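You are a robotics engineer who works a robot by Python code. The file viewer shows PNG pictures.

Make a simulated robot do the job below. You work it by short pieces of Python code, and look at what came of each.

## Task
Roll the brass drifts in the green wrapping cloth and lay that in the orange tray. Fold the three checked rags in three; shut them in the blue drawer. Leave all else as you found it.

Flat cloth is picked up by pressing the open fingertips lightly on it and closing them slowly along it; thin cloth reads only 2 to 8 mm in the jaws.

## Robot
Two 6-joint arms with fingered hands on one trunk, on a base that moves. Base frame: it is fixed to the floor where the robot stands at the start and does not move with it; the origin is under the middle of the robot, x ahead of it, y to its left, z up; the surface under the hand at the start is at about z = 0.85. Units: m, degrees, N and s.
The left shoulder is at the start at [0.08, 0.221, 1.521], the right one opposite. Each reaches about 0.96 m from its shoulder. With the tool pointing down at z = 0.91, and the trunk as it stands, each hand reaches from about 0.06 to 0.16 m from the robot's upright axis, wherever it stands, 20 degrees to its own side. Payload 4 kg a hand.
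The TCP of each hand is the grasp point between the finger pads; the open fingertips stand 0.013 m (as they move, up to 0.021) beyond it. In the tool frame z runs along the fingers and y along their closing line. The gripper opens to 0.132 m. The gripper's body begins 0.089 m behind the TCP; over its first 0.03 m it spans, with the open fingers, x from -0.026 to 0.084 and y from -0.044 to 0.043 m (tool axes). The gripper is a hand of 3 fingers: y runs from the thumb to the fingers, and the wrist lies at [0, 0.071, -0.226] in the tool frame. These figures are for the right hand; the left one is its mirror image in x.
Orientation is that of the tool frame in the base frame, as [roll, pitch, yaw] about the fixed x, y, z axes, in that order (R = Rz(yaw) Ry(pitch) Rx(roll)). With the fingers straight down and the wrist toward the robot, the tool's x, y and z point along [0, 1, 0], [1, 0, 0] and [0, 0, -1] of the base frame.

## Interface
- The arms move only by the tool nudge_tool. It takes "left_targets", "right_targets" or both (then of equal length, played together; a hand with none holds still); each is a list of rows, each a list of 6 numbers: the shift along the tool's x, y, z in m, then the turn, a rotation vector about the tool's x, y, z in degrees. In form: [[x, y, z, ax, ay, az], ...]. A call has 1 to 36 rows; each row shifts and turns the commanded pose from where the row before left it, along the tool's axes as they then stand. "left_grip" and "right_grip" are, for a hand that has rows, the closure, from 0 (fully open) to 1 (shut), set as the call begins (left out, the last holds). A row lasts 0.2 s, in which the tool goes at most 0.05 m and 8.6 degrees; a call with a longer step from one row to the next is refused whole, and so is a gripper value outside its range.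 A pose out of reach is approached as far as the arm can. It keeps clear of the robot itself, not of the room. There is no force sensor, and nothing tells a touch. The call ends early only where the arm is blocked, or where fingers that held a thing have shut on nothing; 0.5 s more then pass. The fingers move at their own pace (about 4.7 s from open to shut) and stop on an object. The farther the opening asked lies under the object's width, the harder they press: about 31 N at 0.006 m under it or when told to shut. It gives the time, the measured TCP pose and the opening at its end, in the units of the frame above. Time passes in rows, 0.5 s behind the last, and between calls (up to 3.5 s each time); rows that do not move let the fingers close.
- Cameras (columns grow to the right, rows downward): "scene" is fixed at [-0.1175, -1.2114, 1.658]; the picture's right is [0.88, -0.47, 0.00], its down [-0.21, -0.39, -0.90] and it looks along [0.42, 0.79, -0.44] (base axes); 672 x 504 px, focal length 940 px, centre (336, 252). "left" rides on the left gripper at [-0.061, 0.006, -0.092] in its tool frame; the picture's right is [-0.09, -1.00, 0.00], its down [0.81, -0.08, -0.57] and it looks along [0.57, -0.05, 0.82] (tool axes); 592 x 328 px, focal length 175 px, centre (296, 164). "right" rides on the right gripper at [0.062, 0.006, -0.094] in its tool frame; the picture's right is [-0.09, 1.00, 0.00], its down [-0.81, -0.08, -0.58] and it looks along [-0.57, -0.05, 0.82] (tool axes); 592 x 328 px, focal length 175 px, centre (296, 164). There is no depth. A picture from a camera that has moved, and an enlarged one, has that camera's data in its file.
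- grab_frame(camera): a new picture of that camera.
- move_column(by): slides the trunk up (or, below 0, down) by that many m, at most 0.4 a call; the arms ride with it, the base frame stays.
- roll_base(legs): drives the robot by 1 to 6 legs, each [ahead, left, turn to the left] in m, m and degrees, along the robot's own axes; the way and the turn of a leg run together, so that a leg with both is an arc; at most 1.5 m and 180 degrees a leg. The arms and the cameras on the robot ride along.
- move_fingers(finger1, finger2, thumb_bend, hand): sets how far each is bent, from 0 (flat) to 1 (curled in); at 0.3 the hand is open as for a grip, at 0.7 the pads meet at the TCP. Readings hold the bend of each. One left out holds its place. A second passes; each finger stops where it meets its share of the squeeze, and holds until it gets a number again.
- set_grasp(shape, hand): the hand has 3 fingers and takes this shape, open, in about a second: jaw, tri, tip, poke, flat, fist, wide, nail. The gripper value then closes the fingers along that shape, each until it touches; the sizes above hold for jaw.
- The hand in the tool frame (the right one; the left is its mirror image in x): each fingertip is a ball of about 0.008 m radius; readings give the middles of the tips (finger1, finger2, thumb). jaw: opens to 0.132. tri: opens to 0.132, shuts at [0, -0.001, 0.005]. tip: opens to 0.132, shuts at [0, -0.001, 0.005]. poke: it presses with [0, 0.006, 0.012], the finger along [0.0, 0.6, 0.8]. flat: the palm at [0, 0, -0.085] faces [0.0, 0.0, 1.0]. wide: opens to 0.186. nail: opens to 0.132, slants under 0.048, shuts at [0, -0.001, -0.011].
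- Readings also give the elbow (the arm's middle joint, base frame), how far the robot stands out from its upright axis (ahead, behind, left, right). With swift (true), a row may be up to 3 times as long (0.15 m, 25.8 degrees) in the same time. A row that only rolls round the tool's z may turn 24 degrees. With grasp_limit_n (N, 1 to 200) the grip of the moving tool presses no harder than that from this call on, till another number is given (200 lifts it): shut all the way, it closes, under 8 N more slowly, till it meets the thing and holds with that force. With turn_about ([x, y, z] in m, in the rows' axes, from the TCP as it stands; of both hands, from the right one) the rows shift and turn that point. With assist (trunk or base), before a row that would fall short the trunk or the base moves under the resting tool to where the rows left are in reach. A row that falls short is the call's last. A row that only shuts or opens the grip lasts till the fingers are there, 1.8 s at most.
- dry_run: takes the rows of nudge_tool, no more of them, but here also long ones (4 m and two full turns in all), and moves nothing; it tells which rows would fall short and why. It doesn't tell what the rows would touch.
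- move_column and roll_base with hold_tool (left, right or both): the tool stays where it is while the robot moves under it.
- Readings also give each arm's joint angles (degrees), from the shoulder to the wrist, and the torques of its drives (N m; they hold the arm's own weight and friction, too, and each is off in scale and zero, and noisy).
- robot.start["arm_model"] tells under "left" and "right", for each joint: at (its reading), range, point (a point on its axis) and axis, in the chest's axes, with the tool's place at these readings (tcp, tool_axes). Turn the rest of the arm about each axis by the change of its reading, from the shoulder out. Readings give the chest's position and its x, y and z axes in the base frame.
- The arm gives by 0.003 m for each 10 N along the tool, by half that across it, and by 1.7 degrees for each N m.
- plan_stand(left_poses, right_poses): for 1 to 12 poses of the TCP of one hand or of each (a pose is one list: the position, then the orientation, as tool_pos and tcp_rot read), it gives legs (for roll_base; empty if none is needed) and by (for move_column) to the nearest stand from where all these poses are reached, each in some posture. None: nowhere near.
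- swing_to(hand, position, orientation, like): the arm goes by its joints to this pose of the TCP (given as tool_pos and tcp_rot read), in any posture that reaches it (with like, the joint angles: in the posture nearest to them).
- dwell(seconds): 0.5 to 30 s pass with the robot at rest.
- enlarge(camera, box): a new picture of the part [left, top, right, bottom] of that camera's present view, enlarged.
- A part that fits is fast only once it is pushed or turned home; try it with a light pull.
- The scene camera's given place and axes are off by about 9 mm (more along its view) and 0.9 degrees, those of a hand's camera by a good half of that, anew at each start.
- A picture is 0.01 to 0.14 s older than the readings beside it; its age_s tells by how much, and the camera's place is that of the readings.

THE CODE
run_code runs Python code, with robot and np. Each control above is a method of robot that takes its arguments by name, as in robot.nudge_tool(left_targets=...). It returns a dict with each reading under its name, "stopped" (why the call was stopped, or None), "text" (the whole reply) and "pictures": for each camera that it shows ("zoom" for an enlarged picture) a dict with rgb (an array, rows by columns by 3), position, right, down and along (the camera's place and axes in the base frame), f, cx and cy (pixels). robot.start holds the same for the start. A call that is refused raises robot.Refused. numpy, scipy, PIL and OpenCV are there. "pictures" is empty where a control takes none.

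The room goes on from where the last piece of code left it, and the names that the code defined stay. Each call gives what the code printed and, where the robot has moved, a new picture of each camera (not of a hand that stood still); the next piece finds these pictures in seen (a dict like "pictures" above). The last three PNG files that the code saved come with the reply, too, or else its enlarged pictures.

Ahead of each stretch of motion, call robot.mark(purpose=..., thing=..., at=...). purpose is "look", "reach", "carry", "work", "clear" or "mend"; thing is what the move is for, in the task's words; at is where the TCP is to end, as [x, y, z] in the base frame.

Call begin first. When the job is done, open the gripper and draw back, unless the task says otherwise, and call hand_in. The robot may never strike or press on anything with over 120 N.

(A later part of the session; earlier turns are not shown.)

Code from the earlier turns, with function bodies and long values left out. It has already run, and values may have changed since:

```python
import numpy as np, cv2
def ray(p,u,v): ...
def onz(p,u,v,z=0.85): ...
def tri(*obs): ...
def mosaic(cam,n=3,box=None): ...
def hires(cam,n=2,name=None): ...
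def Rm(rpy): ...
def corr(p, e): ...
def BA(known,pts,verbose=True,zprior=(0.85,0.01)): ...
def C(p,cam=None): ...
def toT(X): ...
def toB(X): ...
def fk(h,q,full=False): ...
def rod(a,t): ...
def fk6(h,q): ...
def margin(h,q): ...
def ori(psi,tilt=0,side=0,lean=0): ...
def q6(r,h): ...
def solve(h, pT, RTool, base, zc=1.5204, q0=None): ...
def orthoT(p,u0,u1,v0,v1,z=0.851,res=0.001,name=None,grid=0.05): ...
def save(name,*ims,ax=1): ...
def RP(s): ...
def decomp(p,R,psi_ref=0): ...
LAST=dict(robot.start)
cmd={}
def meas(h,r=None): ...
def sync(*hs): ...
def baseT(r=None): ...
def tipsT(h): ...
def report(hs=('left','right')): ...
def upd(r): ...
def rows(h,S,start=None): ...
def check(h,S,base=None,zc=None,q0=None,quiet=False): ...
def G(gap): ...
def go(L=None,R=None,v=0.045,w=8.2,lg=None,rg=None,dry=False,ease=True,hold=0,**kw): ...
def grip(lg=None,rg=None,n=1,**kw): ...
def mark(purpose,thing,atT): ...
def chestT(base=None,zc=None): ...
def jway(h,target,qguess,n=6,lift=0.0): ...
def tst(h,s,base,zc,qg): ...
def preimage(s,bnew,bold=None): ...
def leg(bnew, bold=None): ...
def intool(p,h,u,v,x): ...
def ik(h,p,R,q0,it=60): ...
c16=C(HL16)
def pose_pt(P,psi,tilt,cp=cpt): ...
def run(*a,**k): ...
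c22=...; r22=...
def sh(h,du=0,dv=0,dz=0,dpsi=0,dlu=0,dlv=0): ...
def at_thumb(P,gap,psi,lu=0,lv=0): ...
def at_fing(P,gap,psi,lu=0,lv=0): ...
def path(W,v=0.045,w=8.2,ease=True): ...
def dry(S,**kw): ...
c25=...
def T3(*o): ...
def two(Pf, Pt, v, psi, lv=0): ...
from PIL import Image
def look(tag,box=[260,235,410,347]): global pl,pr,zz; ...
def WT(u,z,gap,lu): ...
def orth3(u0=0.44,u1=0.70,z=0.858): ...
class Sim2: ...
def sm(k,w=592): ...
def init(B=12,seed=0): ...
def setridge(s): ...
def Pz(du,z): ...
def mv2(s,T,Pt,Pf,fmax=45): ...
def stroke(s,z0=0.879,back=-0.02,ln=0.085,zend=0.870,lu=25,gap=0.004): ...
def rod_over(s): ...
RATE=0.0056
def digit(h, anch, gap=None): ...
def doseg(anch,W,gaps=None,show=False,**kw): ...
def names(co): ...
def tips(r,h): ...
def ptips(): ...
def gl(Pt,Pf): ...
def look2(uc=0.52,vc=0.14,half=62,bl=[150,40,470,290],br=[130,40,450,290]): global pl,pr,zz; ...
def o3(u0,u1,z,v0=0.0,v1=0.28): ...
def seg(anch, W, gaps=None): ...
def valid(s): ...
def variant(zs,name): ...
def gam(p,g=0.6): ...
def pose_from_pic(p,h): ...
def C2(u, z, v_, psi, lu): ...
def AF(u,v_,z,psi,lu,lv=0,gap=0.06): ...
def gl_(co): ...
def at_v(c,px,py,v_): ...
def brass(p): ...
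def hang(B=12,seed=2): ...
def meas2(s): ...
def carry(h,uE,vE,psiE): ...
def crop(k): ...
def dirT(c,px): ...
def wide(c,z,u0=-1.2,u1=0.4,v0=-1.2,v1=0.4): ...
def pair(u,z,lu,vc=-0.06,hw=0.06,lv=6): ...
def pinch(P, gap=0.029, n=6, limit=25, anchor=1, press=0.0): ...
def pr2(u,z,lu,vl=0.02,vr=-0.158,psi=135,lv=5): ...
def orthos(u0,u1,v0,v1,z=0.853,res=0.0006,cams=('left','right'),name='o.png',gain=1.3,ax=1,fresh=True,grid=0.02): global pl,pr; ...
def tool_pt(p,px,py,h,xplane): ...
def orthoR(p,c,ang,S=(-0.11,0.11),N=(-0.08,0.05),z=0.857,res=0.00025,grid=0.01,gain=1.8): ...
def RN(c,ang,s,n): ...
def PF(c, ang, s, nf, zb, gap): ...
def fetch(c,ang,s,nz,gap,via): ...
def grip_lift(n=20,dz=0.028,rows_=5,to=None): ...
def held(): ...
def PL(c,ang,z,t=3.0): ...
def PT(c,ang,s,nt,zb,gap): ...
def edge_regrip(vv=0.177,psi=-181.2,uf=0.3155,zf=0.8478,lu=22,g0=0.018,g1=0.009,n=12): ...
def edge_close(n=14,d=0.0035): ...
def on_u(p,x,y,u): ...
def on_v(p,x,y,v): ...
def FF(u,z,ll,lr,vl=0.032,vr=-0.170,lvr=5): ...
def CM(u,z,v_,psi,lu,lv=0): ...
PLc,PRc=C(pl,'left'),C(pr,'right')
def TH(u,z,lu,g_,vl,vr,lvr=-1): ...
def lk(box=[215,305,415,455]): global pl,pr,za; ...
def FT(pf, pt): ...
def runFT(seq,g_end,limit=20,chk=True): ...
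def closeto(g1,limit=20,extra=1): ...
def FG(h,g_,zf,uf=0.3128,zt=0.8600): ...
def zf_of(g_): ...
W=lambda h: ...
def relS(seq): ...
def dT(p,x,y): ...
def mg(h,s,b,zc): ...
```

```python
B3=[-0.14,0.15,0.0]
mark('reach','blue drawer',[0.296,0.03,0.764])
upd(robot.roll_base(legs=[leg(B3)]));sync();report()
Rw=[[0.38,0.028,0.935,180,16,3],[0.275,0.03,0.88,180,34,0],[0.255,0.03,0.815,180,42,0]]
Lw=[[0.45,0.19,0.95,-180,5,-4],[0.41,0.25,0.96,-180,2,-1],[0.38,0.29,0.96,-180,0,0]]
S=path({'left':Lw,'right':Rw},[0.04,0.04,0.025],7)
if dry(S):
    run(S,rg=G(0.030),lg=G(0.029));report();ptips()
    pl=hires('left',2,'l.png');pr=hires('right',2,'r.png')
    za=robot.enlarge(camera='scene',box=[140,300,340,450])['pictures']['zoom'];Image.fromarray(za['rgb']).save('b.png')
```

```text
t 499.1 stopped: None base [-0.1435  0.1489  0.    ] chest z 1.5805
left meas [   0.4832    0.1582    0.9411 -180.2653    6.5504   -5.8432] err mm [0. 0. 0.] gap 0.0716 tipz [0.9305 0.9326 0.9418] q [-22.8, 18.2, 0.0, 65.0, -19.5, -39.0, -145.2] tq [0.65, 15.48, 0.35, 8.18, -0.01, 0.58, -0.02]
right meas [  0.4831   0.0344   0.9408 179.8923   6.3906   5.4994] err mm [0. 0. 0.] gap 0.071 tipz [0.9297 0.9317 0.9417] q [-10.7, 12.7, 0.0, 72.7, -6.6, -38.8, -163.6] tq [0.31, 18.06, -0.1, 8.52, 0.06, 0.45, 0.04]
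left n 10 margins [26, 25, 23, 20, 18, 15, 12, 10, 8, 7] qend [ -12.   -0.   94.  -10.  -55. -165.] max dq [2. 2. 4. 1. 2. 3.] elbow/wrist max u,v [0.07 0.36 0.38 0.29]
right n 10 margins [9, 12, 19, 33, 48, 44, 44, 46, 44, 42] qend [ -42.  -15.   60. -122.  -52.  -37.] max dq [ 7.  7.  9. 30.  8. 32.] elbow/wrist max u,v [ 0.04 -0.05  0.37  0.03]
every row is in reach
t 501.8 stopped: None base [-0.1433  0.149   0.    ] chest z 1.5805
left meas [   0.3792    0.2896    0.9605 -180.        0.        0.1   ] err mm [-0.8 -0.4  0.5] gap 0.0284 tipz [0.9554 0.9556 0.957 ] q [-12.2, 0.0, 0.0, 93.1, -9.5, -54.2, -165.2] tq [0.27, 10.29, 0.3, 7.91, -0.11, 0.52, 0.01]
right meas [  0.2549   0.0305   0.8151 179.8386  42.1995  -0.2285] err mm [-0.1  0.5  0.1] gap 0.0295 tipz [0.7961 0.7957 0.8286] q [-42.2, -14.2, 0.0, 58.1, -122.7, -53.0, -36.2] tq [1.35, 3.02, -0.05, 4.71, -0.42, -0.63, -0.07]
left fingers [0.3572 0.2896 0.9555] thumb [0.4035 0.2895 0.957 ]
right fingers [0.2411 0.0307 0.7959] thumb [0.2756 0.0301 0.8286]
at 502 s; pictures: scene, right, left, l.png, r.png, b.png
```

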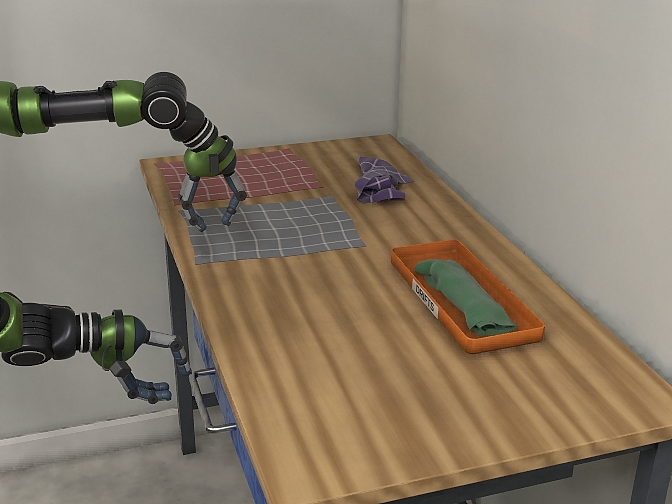

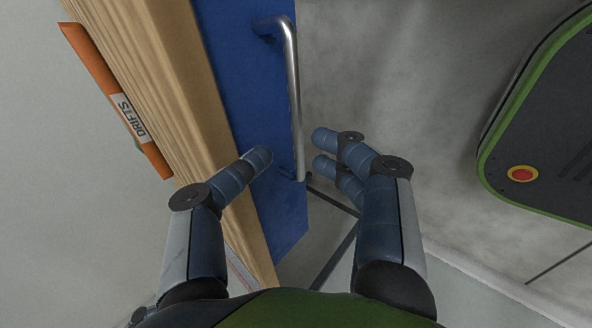

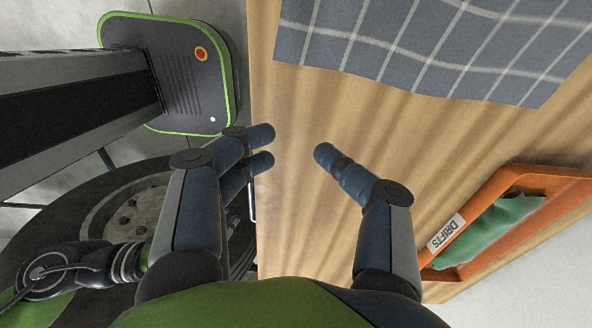

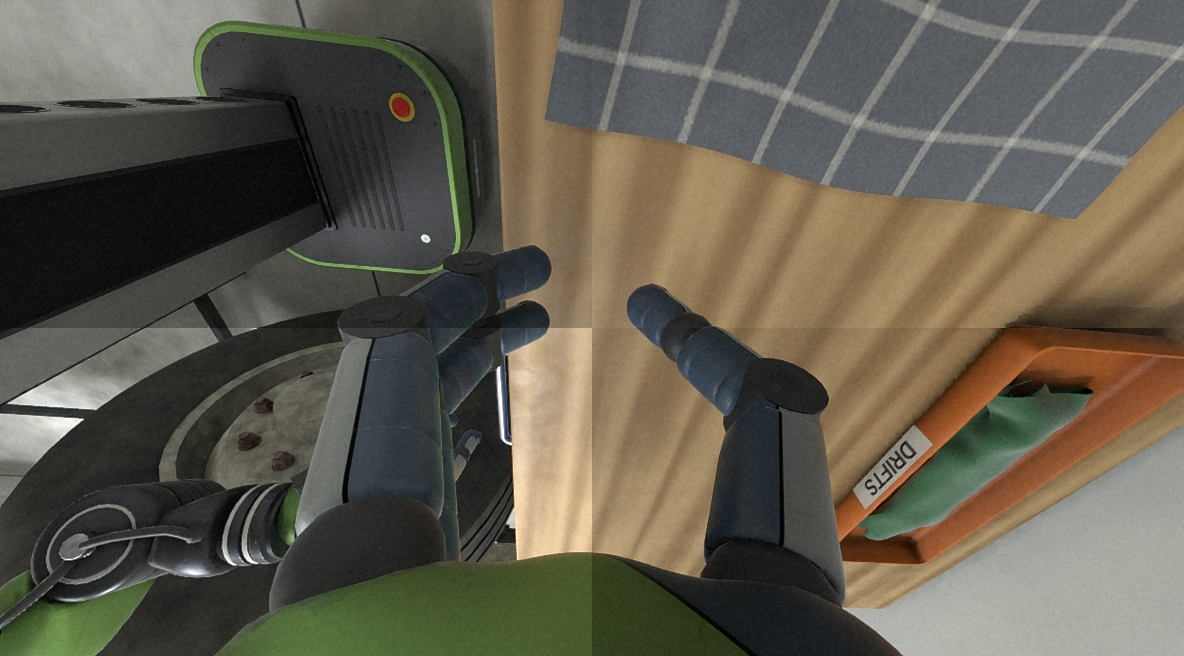

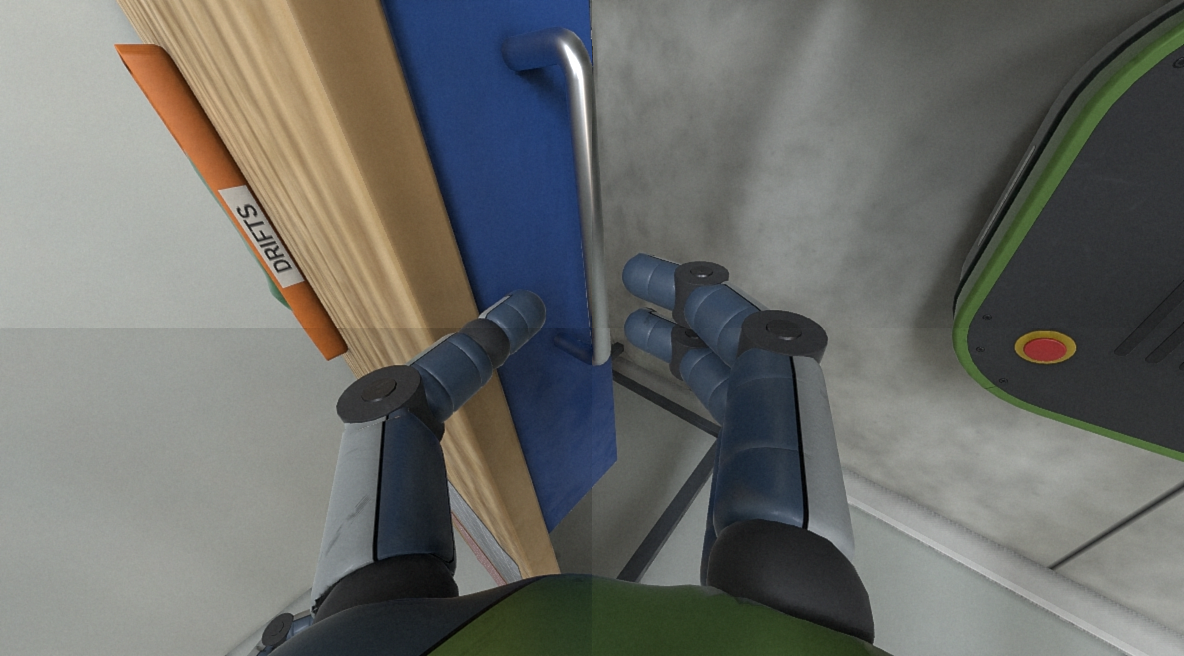

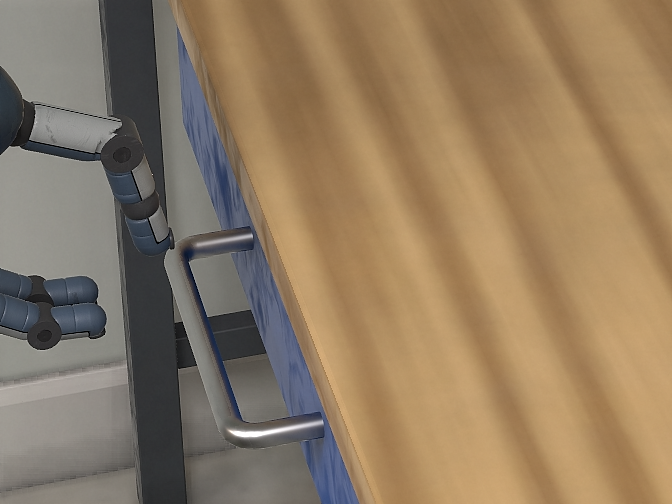

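```python
PRc=C(pr,'right');PLc=C(pl,'left');zb=C(za,'scene')
print('R bend',T3((PRc,574,43),(zb,232,436)),'L bend',T3((PRc,600,358),(zb,178,250)))
print('R root',T3((PRc,513,53),(zb,323,424)),'L root',T3((PRc,557,342),(zb,252,237)))
print('bar by left cam',T3((PRc,574,43),(PLc,503,440)))
for p in [(617,460),(551,532),(383,0),(591,0)]: print(p,on_u(PRc,*p,0.333))
for p in [(582,150),(597,280)]: print('bar',on_u(PRc,*p,0.292),on_u(PRc,*p,0.296))
orthos(0.30,0.72,0.28,0.50,z=0.851,res=0.0006,fresh=False,cams=('left',))
```

```text
R bend (array([ 0.2929, -0.0519,  0.7685]), [0.0002, 0.0002]) L bend (array([0.2975, 0.1067, 0.7652]), [0.0009, 0.0009])
R root (array([ 0.3347, -0.0528,  0.7658]), [0.0003, 0.0003]) L root (array([0.3355, 0.1083, 0.7666]), [0.001, 0.001])
bar by left cam (array([ 0.2928, -0.051 ,  0.7669]), [0.0017, 0.0017])
(617, 460) [0.333  0.3046 0.7146]
(551, 532) [0.333  0.3054 0.814 ]
(383, 0) [ 0.333  -0.0673  0.8175]
(591, 0) [ 0.333  -0.0733  0.713 ]
bar [ 0.292  -0.016   0.7703] [ 0.296  -0.0152  0.7662]
bar [0.292  0.0474 0.7672] [0.296  0.0504 0.763 ]
at 502 s; pictures: o.png
```

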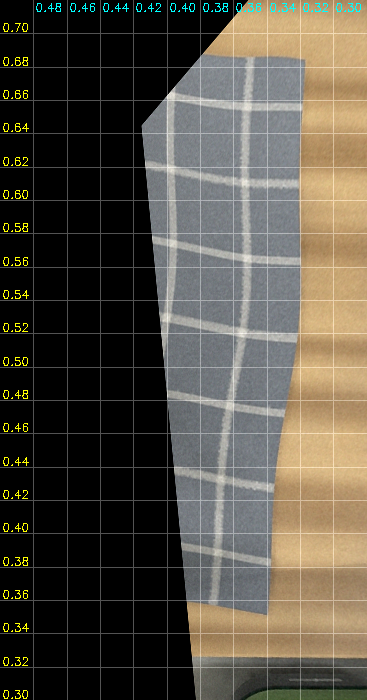

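```python
go(R=[[0.275,0.028,0.787,180,42,0],[0.2945,0.028,0.7645,180,42,0]],v=[0.018,0.009])
run({'right':np.array([cmd['right']]*5)},rg=1.0,grasp_limit_n=30)
report(['right']);ptips();print(LAST['right_fingertips'])
mark('work','blue drawer',[0.05,0.028,0.7665])
go(R=[[0.260,0.028,0.7645,180,40,0]],v=0.007)
report(['right']);ptips()
pr=hires('right',2,'r.png')
za=robot.enlarge(camera='scene',box=[140,300,340,450])['pictures']['zoom'];Image.fromarray(za['rgb']).save('b.png')
```

```text
t 507.0 stopped: None base [-0.1432  0.1489  0.    ] chest z 1.5804
right meas [  0.2985   0.0273   0.7636 179.7385  42.099   -0.3018] err mm [ 4.  -0.7 -0.9] gap 0.0056 tipz [0.7552 0.7546 0.769 ] q [-32.9, 6.7, 0.0, 17.3, -142.2, -62.7, -14.7] tq [-1.89, 5.37, -0.71, 1.05, -0.67, -2.04, 0.11]
left fingers [0.3585 0.2898 0.9552] thumb [0.4047 0.2897 0.9567]
right fingers [0.2968 0.0273 0.7549] thumb [0.3069 0.0268 0.769 ]
[[0.0123, 0.0071, 0.005], [-0.0123, 0.0071, 0.0057], [0.0004, -0.0098, 0.0016]]
t 508.6 stopped: None base [-0.1433  0.149   0.    ] chest z 1.5805
right meas [  0.2643   0.0275   0.7625 179.8633  40.3001   0.0126] err mm [ 4.3 -0.5 -2. ] gap 0.0047 tipz [0.7544 0.7544 0.7676] q [-38.5, -2.4, 0.0, 32.6, -133.2, -58.1, -21.8] tq [-2.64, 1.44, -0.39, 2.17, -0.73, -1.62, 0.05]
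left fingers [0.3581 0.2896 0.9552] thumb [0.4044 0.2894 0.9567]
right fingers [0.263  0.0276 0.7544] thumb [0.2728 0.0271 0.7676]
at 509 s; pictures: scene, right, r.png, b.png
```

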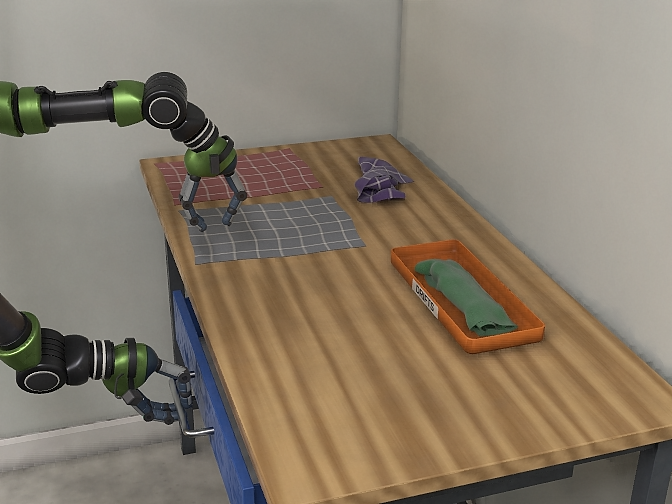

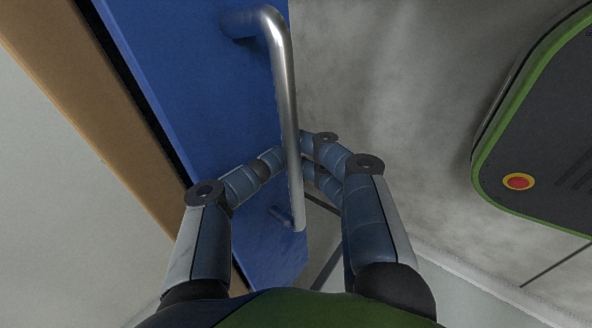

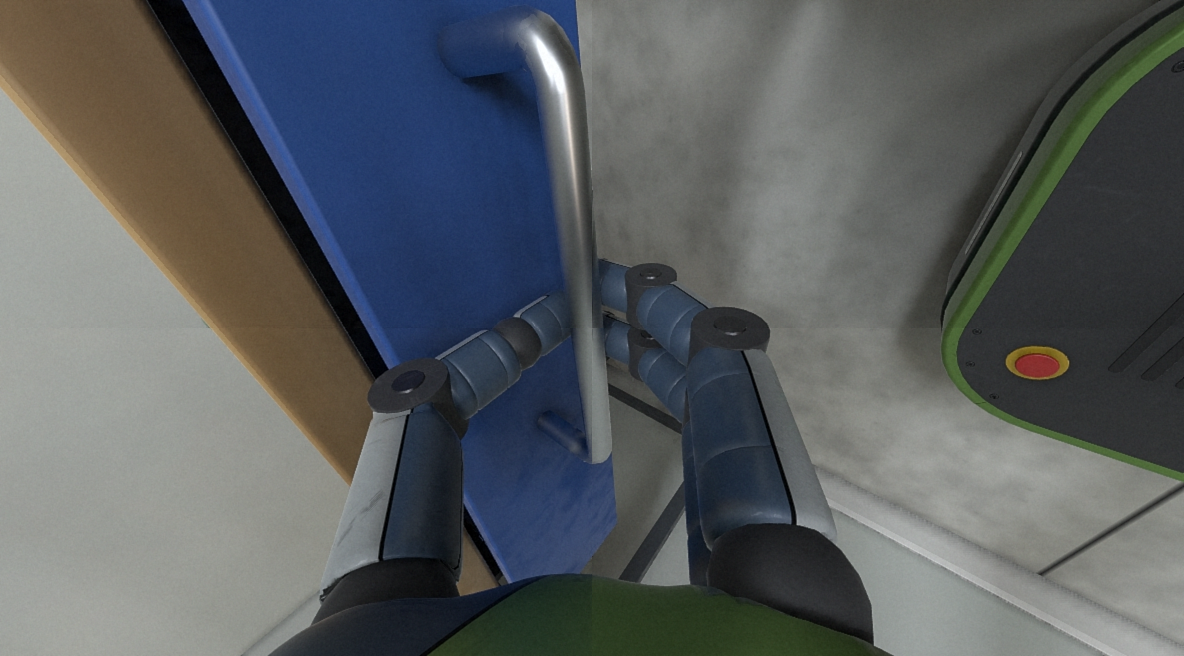

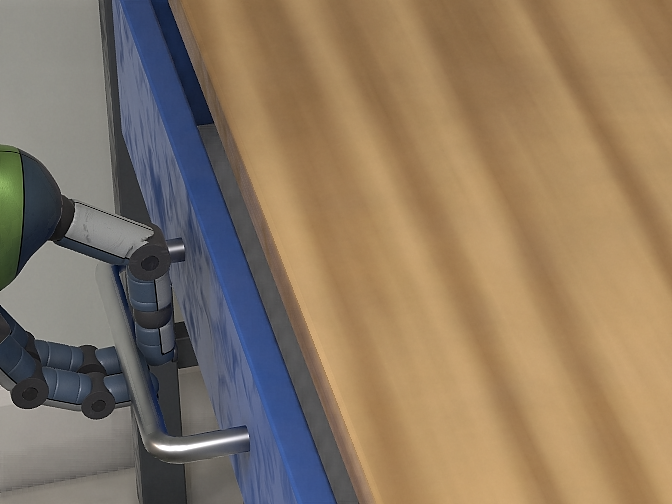

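```python
Rw=[[0.20,0.028,0.762,180,30,0],[0.13,0.028,0.7605,180,16,0],[0.07,0.028,0.760,180,5,0]]
S=path({'right':Rw},0.02,4)
if dry(S):
    run(S);report(['right']);ptips()
    pl=hires('left',2,'l.png');pr=hires('right',2,'r.png')
    za=robot.enlarge(camera='scene',box=[20,280,320,504])['pictures']['zoom'];Image.fromarray(za['rgb']).save('b.png')
```

```text
right n 11 margins [36, 43, 50, 50, 47, 46, 44, 43, 41, 40, 40] qend [-67. -26.  77. -60. -48. -72.] max dq [3. 3. 6. 8. 3. 6.] elbow/wrist max u,v [-0.07 -0.08  0.06  0.03]
every row is in reach
t 511.5 stopped: None base [-0.1433  0.1489  0.    ] chest z 1.5805
right meas [  0.0759   0.0278   0.7565 180.1928   8.1996   0.1279] err mm [ 5.9 -0.2 -3.5] gap 0.0 tipz [0.7565 0.7562 0.7538] q [-70.1, -25.1, 0.0, 73.6, -64.9, -51.0, -65.2] tq [-0.24, -5.5, -0.09, 6.81, 1.57, 0.34, -0.08]
left fingers [0.3578 0.2896 0.9554] thumb [0.4041 0.2895 0.9569]
right fingers [0.0798 0.0283 0.7564] thumb [0.0924 0.0287 0.7538]
at 511 s; pictures: scene, right, l.png, r.png, b.png
```

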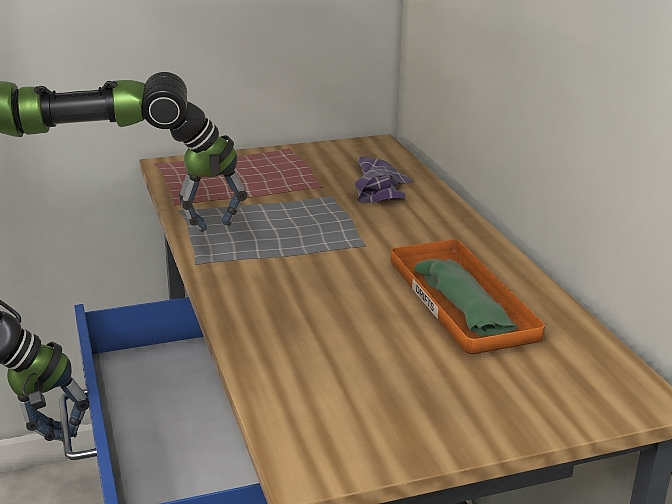

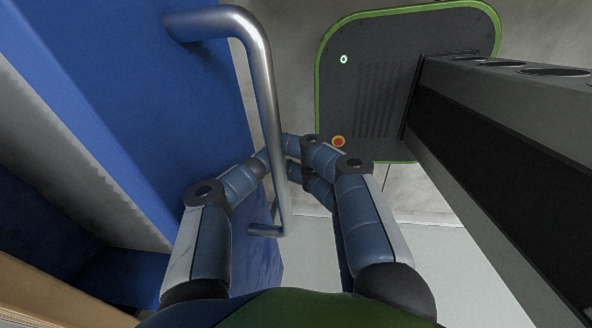

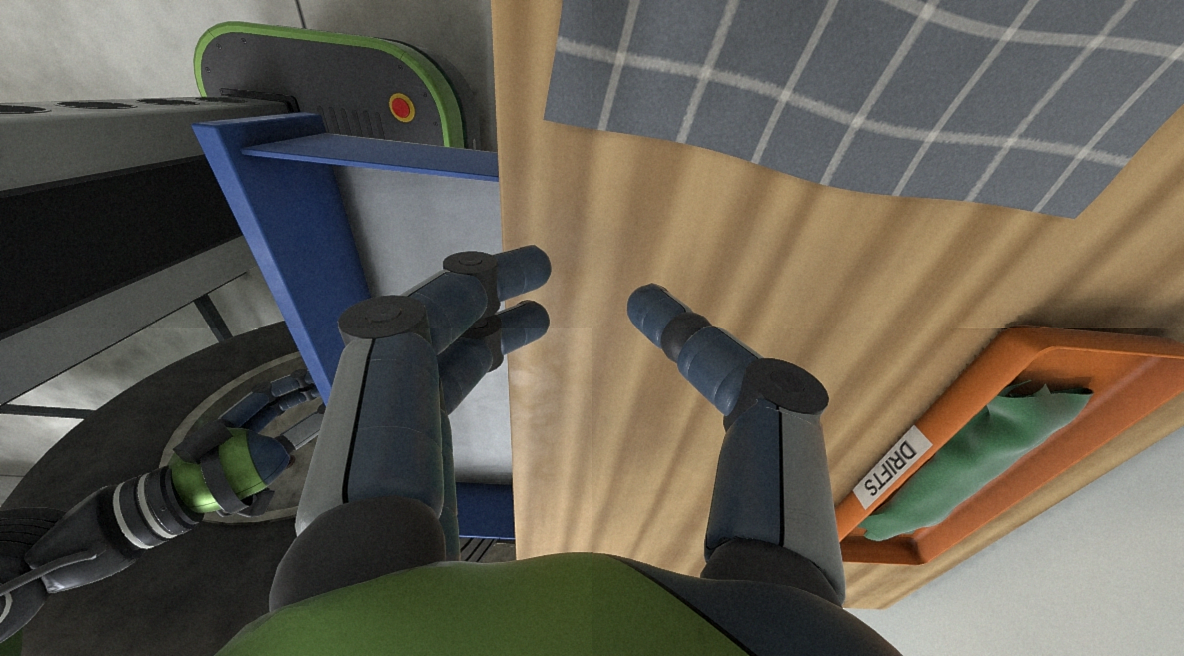

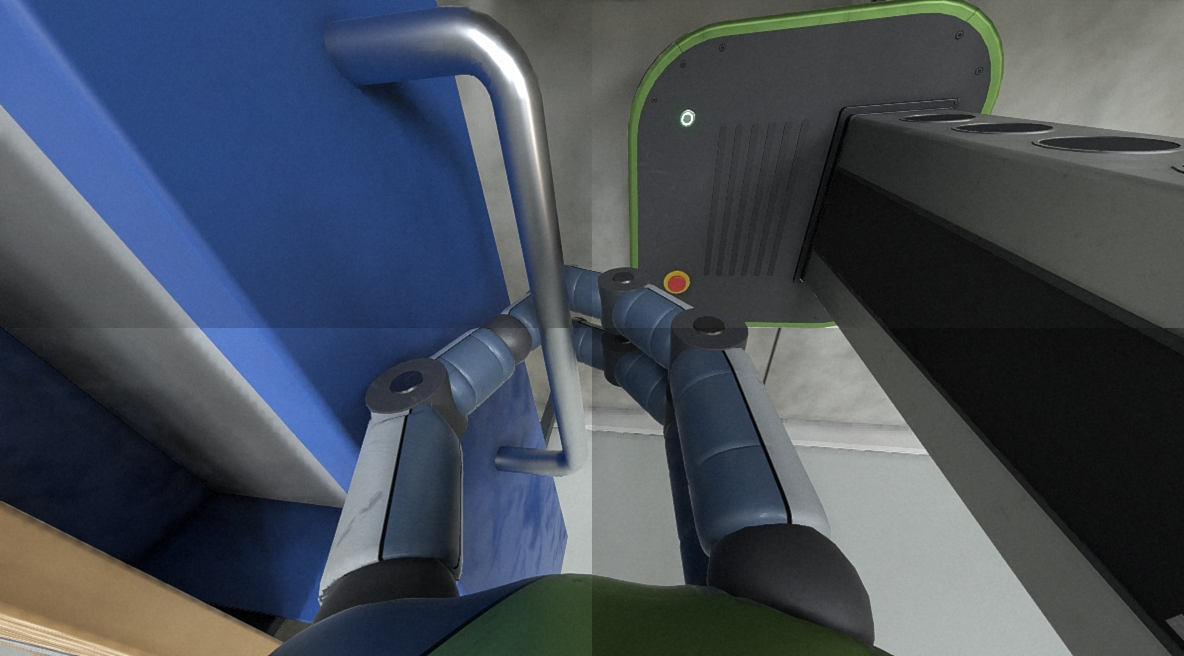

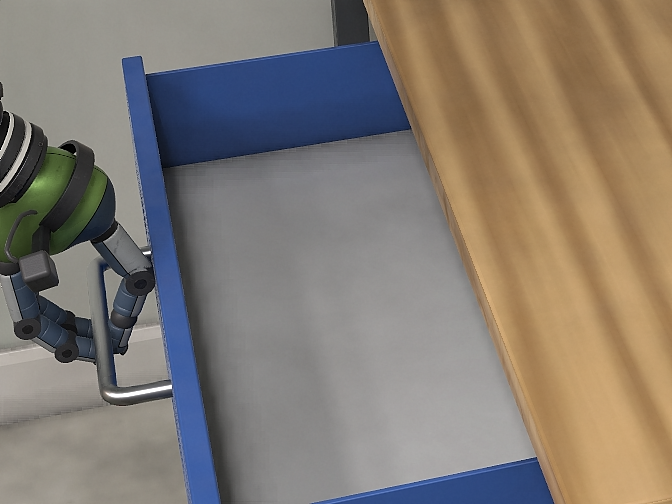

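```python
import linecache
report()
ps_=hires('scene',2,'s.png')
pl=hires('left',2,'l1.png'); pr=hires('right',2,'r1.png')
```

```text
t 511.5 stopped: None base [-0.1433  0.1489  0.    ] chest z 1.5805
left meas [   0.3798    0.2897    0.9604 -179.9999   -0.1       0.1   ] err mm [-0.2 -0.3  0.4] gap 0.0284 tipz [0.9554 0.9555 0.9569] q [-12.2, -0.1, 0.0, 93.4, -9.6, -54.2, -165.2] tq [0.63, 10.02, 0.16, 8.11, -0.02, 0.66, -0.01]
right meas [  0.0759   0.0278   0.7565 180.1928   8.1996   0.1279] err mm [ 5.9 -0.2 -3.5] gap 0.0 tipz [0.7565 0.7562 0.7538] q [-70.1, -25.1, 0.0, 73.6, -64.9, -51.0, -65.2] tq [-0.24, -5.5, -0.09, 6.81, 1.57, 0.34, -0.08]
at 511 s; pictures: s.png, l1.png, r1.png
```

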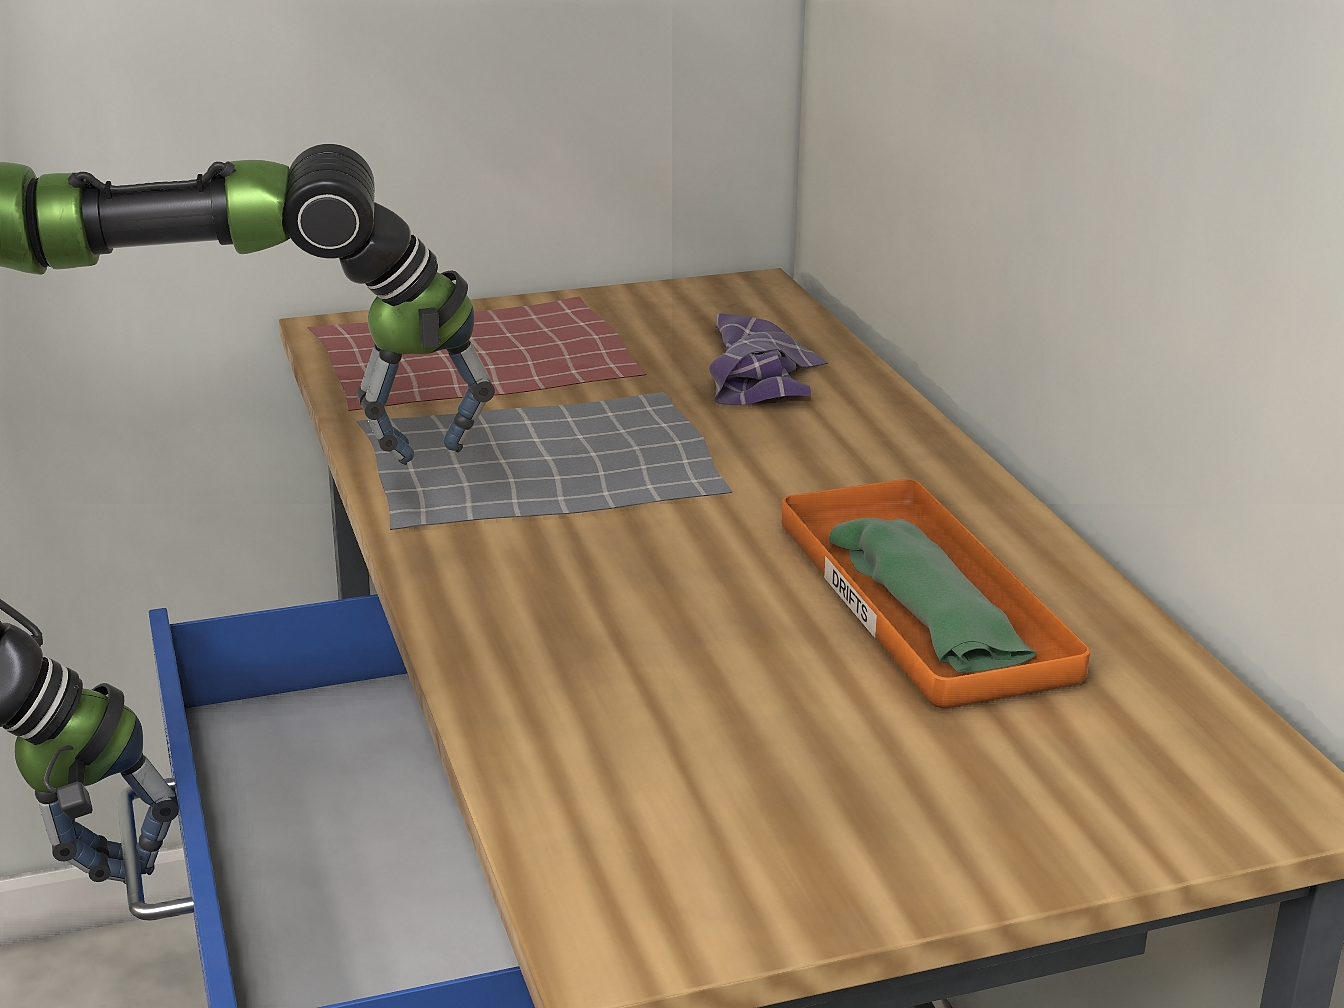

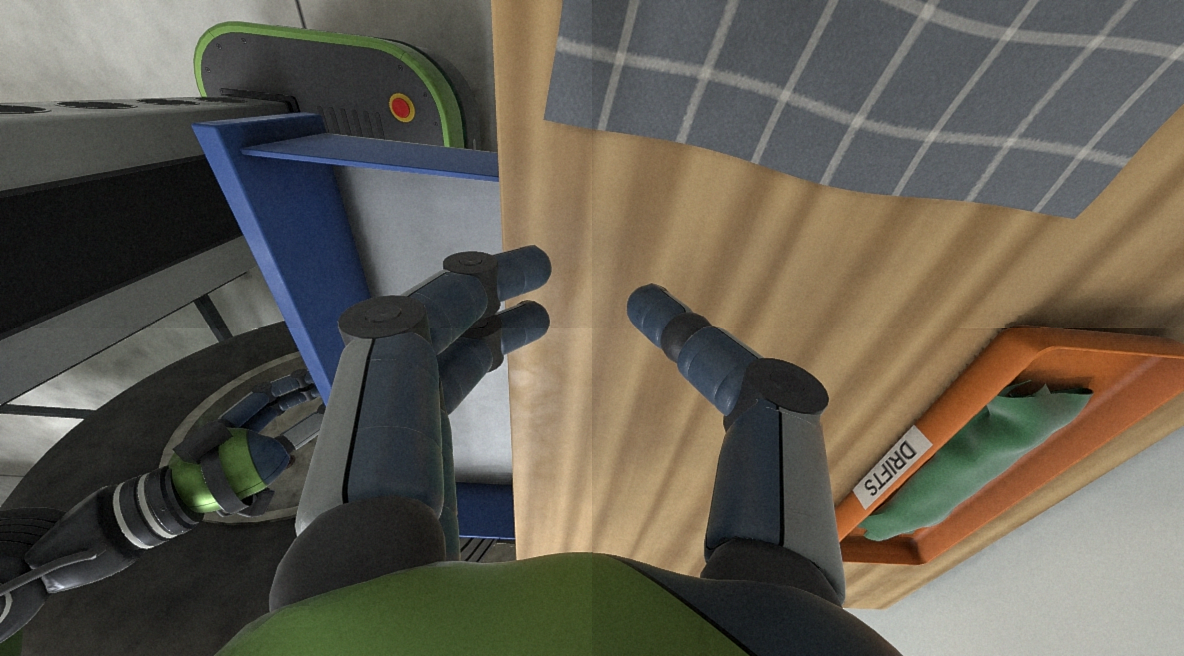

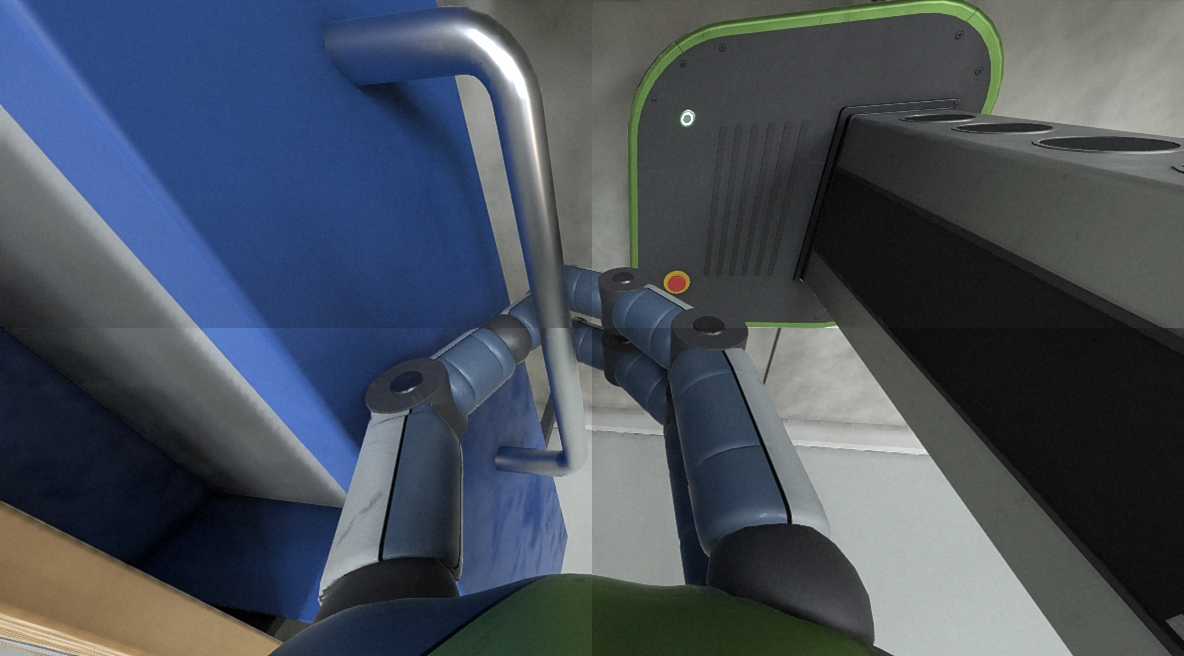

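```python
sC=C(ps_);lC=C(pl);rC=C(pr)
print('left wall top front',T3((sC,170,626),(lC,243,152)))
print('front panel top left corners',T3((sC,149,611),(lC,193,125)))
# floor/left wall line
for v in [0.27,0.275,0.28,0.285]:
    print(v,on_v(sC,187,707,v),on_v(sC,408,673,v),on_v(lC,336,167,v),on_v(lC,498,181,v),on_v(rC,210,490,v),on_v(rC,343,507,v))
Image.fromarray(gam(pr,0.5)[300:656,0:500]).resize((1500,1068),Image.LANCZOS).save('r2.png') if True else None
print(on_u(sC,520,968,0.32), on_u(sC,300,1003,0.17))
```

```text
left wall top front (array([0.1417, 0.2976, 0.8052]), [0.0002, 0.0002])
front panel top left corners (array([0.1258, 0.313 , 0.8148]), [0.0003, 0.0003])
0.27 [0.1467 0.27   0.7358] [0.3472 0.27   0.7347] [0.1373 0.27   0.7064] [0.2896 0.27   0.6989] [0.4923 0.27   0.7268] [0.3351 0.27   0.7276]
0.275 [0.1469 0.275  0.7327] [0.348  0.275  0.7316] [0.151  0.275  0.7272] [0.2945 0.275  0.7202] [0.4993 0.275  0.7246] [0.3397 0.275  0.7254]
0.28 [0.147  0.28   0.7296] [0.3489 0.28   0.7284] [0.1646 0.28   0.748 ] [0.2994 0.28   0.7414] [0.5064 0.28   0.7224] [0.3442 0.28   0.7232]
0.285 [0.1472 0.285  0.7264] [0.3497 0.285  0.7253] [0.1782 0.285  0.7689] [0.3043 0.285  0.7626] [0.5135 0.285  0.7203] [0.3488 0.285  0.7211]
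[ 0.32   -0.2673  0.8311] [ 0.17   -0.3449  0.9073]
at 511 s; pictures: r2.png
```

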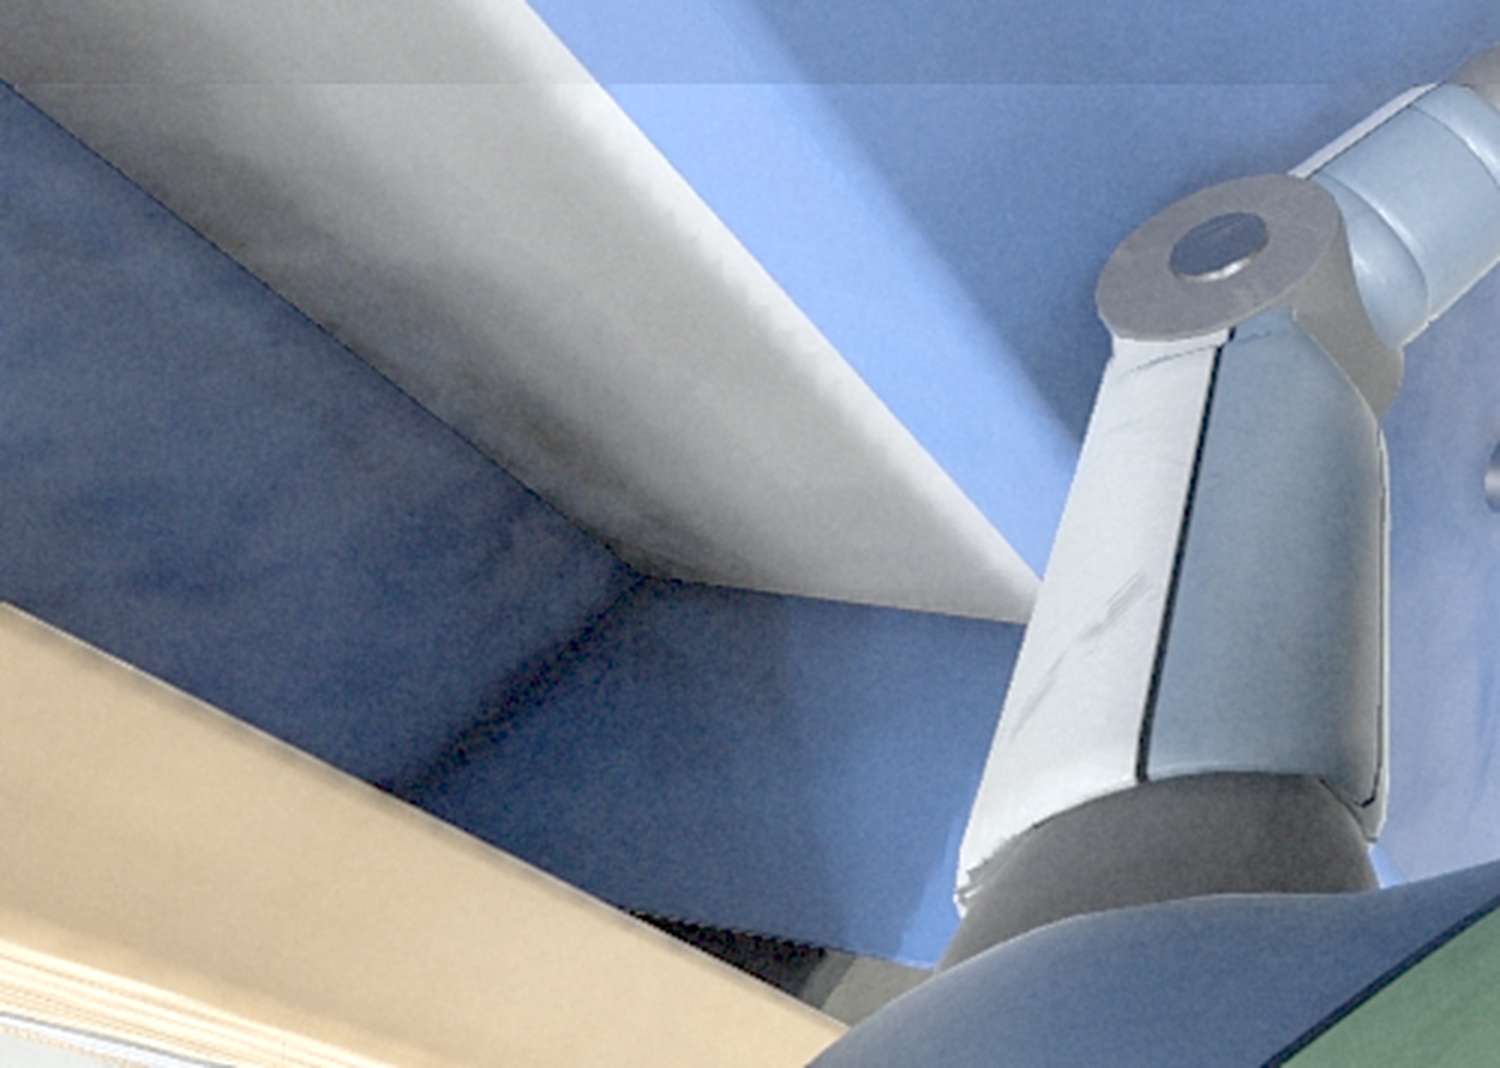

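```python
print('right wall top', [toT(onz(sC,x,y,0.805)).round(4) for x,y in [(520,968),(300,1003)]])
print('right wall floor line (left cam)', [toT(onz(lC,x,y,0.72)).round(4) for x,y in [(460,483),(510,484)]], [toT(onz(lC,x,y,0.805)).round(4) for x,y in [(465,537),(512,537)]])
zz=robot.enlarge(camera='scene',box=[140,130,440,280])['pictures']['zoom']
Image.fromarray(zz['rgb']).save('b.png')
orthos(0.32,0.96,0.28,0.91,z=0.852,res=0.0006,cams=('scene',),fresh=False,grid=0.05)
```

```text
right wall top [array([ 0.3269, -0.2376,  0.805 ]), array([ 0.1796, -0.2274,  0.805 ])]
right wall floor line (left cam) [array([ 0.198 , -0.2386,  0.72  ]), array([ 0.2857, -0.2337,  0.72  ])] [array([ 0.2307, -0.2461,  0.805 ]), array([ 0.3048, -0.2394,  0.805 ])]
at 511 s; pictures: b.png, o.png
```

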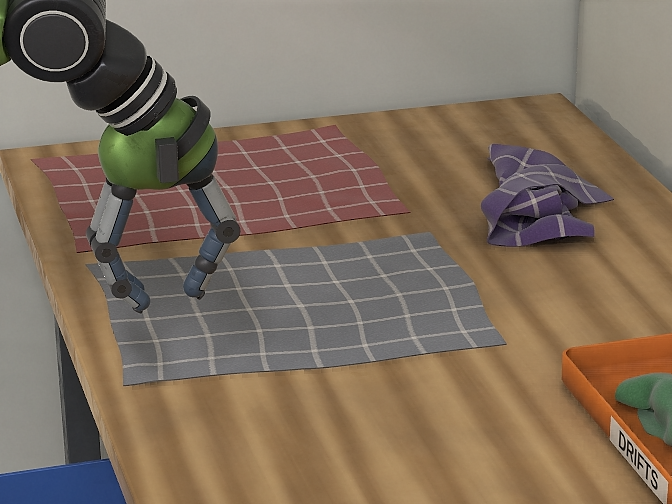

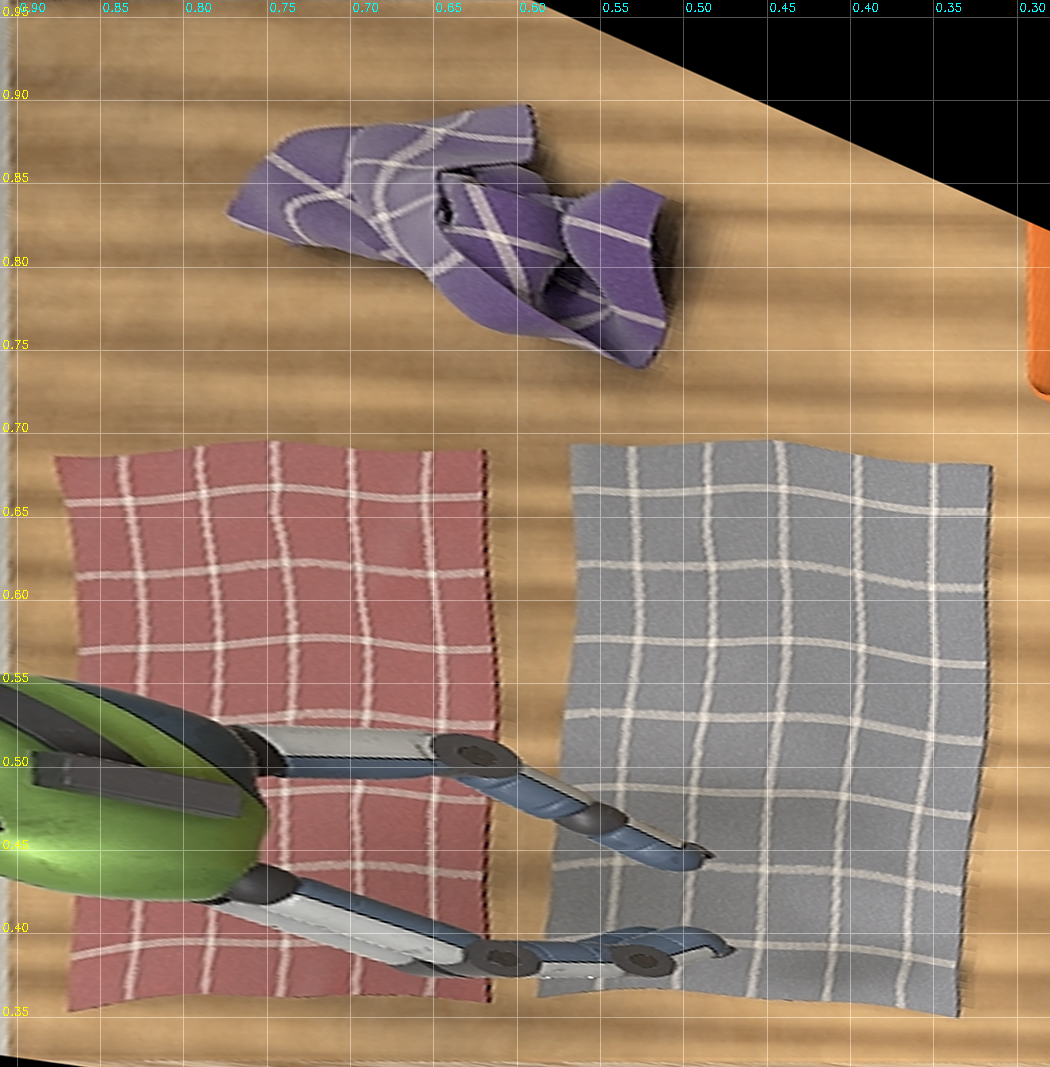

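```python
print(RATE)
print(tipsT('right'))
for b in [(-0.25,0.149,0),(-0.28,0.149,0),(-0.31,0.149,0)]:
    for s in ([0.076,0.028,0.7565,180,8,0],[0.04,0.028,0.762,180,25,0],[0.008,0.028,0.762,180,32,0],[0.008,0.028,0.762,180,38,0],[0.0,0.028,0.86,180,30,0]):
        print(b,s,tst('right',s,b,1.5805,[-70,-25,73,-65,-51,-65]))
print(LAST['text'][-900:])
```

```text
0.0056
[[0.0803 0.0163 0.7565]
 [0.0793 0.0402 0.7562]
 [0.0924 0.0287 0.7538]]
(-0.25, 0.149, 0) [0.076, 0.028, 0.7565, 180, 8, 0] (49, [-35, -17, 69, -69, -27, -88])
(-0.25, 0.149, 0) [0.04, 0.028, 0.762, 180, 25, 0] (43, [-64, -20, 63, -90, -54, -49])
(-0.25, 0.149, 0) [0.008, 0.028, 0.762, 180, 32, 0] (15, [-92, -18, 56, -77, -77, -39])
(-0.25, 0.149, 0) [0.008, 0.028, 0.762, 180, 38, 0] (6, [-101, -14, 47, -74, -86, -33])
(-0.25, 0.149, 0) [0.0, 0.028, 0.86, 180, 30, 0] (13, [-94, -32, 89, -71, -82, -58])
(-0.28, 0.149, 0) [0.076, 0.028, 0.7565, 180, 8, 0] (52, [-30, -14, 67, -67, -24, -93])
(-0.28, 0.149, 0) [0.04, 0.028, 0.762, 180, 25, 0] (48, [-52, -18, 62, -99, -46, -49])
(-0.28, 0.149, 0) [0.008, 0.028, 0.762, 180, 32, 0] (32, [-75, -18, 56, -90, -67, -41])
(-0.28, 0.149, 0) [0.008, 0.028, 0.762, 180, 38, 0] (23, [-84, -14, 47, -88, -77, -34])
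(-0.28, 0.149, 0) [0.0, 0.028, 0.86, 180, 30, 0] (30, [-77, -32, 89, -79, -68, -62])
(-0.31, 0.149, 0) [0.076, 0.028, 0.7565, 180, 8, 0] (56, [-26, -10, 64, -65, -21, -98])
(-0.31, 0.149, 0) [0.04, 0.028, 0.762, 180, 25, 0] (50, [-43, -16, 61, -106, -40, -48])
(-0.31, 0.149, 0) [0.008, 0.028, 0.762, 180, 32, 0] (46, [-61, -16, 55, -101, -58, -40])
(-0.31, 0.149, 0) [0.008, 0.028, 0.762, 180, 38, 0] (39, [-68, -13, 46, -102, -68, -33])
(-0.31, 0.149, 0) [0.0, 0.028, 0.86, 180, 30, 0] (36, [-62, -30, 88, -86, -56, -64])
int angles: [-12.2, -0.1, 0.0, 93.4, -9.6, -54.2, -165.2]
left_joint torques: [0.63, 10.02, 0.16, 8.11, -0.02, 0.66, -0.01]
left_elbow: [0.036, 0.36, 1.206]
right_tool_pos: [0.0797, 0.0135, 0.7565]
right_tcp_rot: [-171.8, 0.1, -100.3]
right_finger_gap: 0.0
right_shape: jaw
right_bend: [0.75, 0.75, 0.67]
right_fingertips: [[0.0115, -0.0043, 0.0006], [-0.0124, -0.0034, 0.0008], [-0.0008, -0.0159, 0.005]]
right_joint angles: [-70.1, -25.1, 0.0, 73.6, -64.9, -51.0, -65.2]
right_joint torques: [-0.24, -5.5, -0.09, 6.81, 1.57, 0.34, -0.08]
right_elbow: [-0.139, -0.168, 1.225]
right joints allow a turn about the tool's z of: [310.0, -30.0]
trunk travel left (down, up): [-0.833, 0.007]
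robot x, y, heading: [-0.1138, 0.1725, -10.5]
stands out: [0.59, 0.29, 0.31, 0.42]
chest position: [-0.1125, 0.1703, 1.5805]
chest axes: [[0.984, -0.1781, -0.0025], [0.1781, 0.984, 0.0003], [0.0024, -0.0008, 1.0]]
at 511 s; pictures: none, as the robot has not moved
```

```python
mark('work','blue drawer',[0.005,0.028,0.76])
r=upd(robot.roll_base(legs=[leg([-0.265,0.149,0])],hold_tool='right'));print(r['stopped']);sync('left');report()
print(cmd['right'],LAST['right_fingertips'])
```

```text
None
t 514.4 stopped: None base [-0.267   0.1463  0.1   ] chest z 1.5804
left meas [   0.2578    0.2901    0.9604 -179.8999   -0.1002    0.0998] err mm [0. 0. 0.] gap 0.0284 tipz [0.9554 0.9555 0.9569] q [-12.2, 0.0, 0.0, 93.3, -9.5, -54.2, -165.2] tq [0.59, 10.47, 0.42, 8.02, 0.0, 0.61, 0.0]
right meas [  0.0723   0.0277   0.7565 180.5      7.4997   0.0654] err mm [ 2.3 -0.3 -3.5] gap 0.0 tipz [0.7555 0.7556 0.7536] q [-32.3, -15.4, 0.0, 68.2, -68.1, -25.0, -91.0] tq [1.54, 0.68, -0.44, 9.44, -0.59, -0.98, -0.38]
[  0.07    0.028   0.76  180.      5.      0.   ] [[0.0116, -0.0043, 0.0016], [-0.0123, -0.0049, 0.0016], [-0.0008, -0.0159, 0.005]]
at 514 s; pictures: scene, right, left
```

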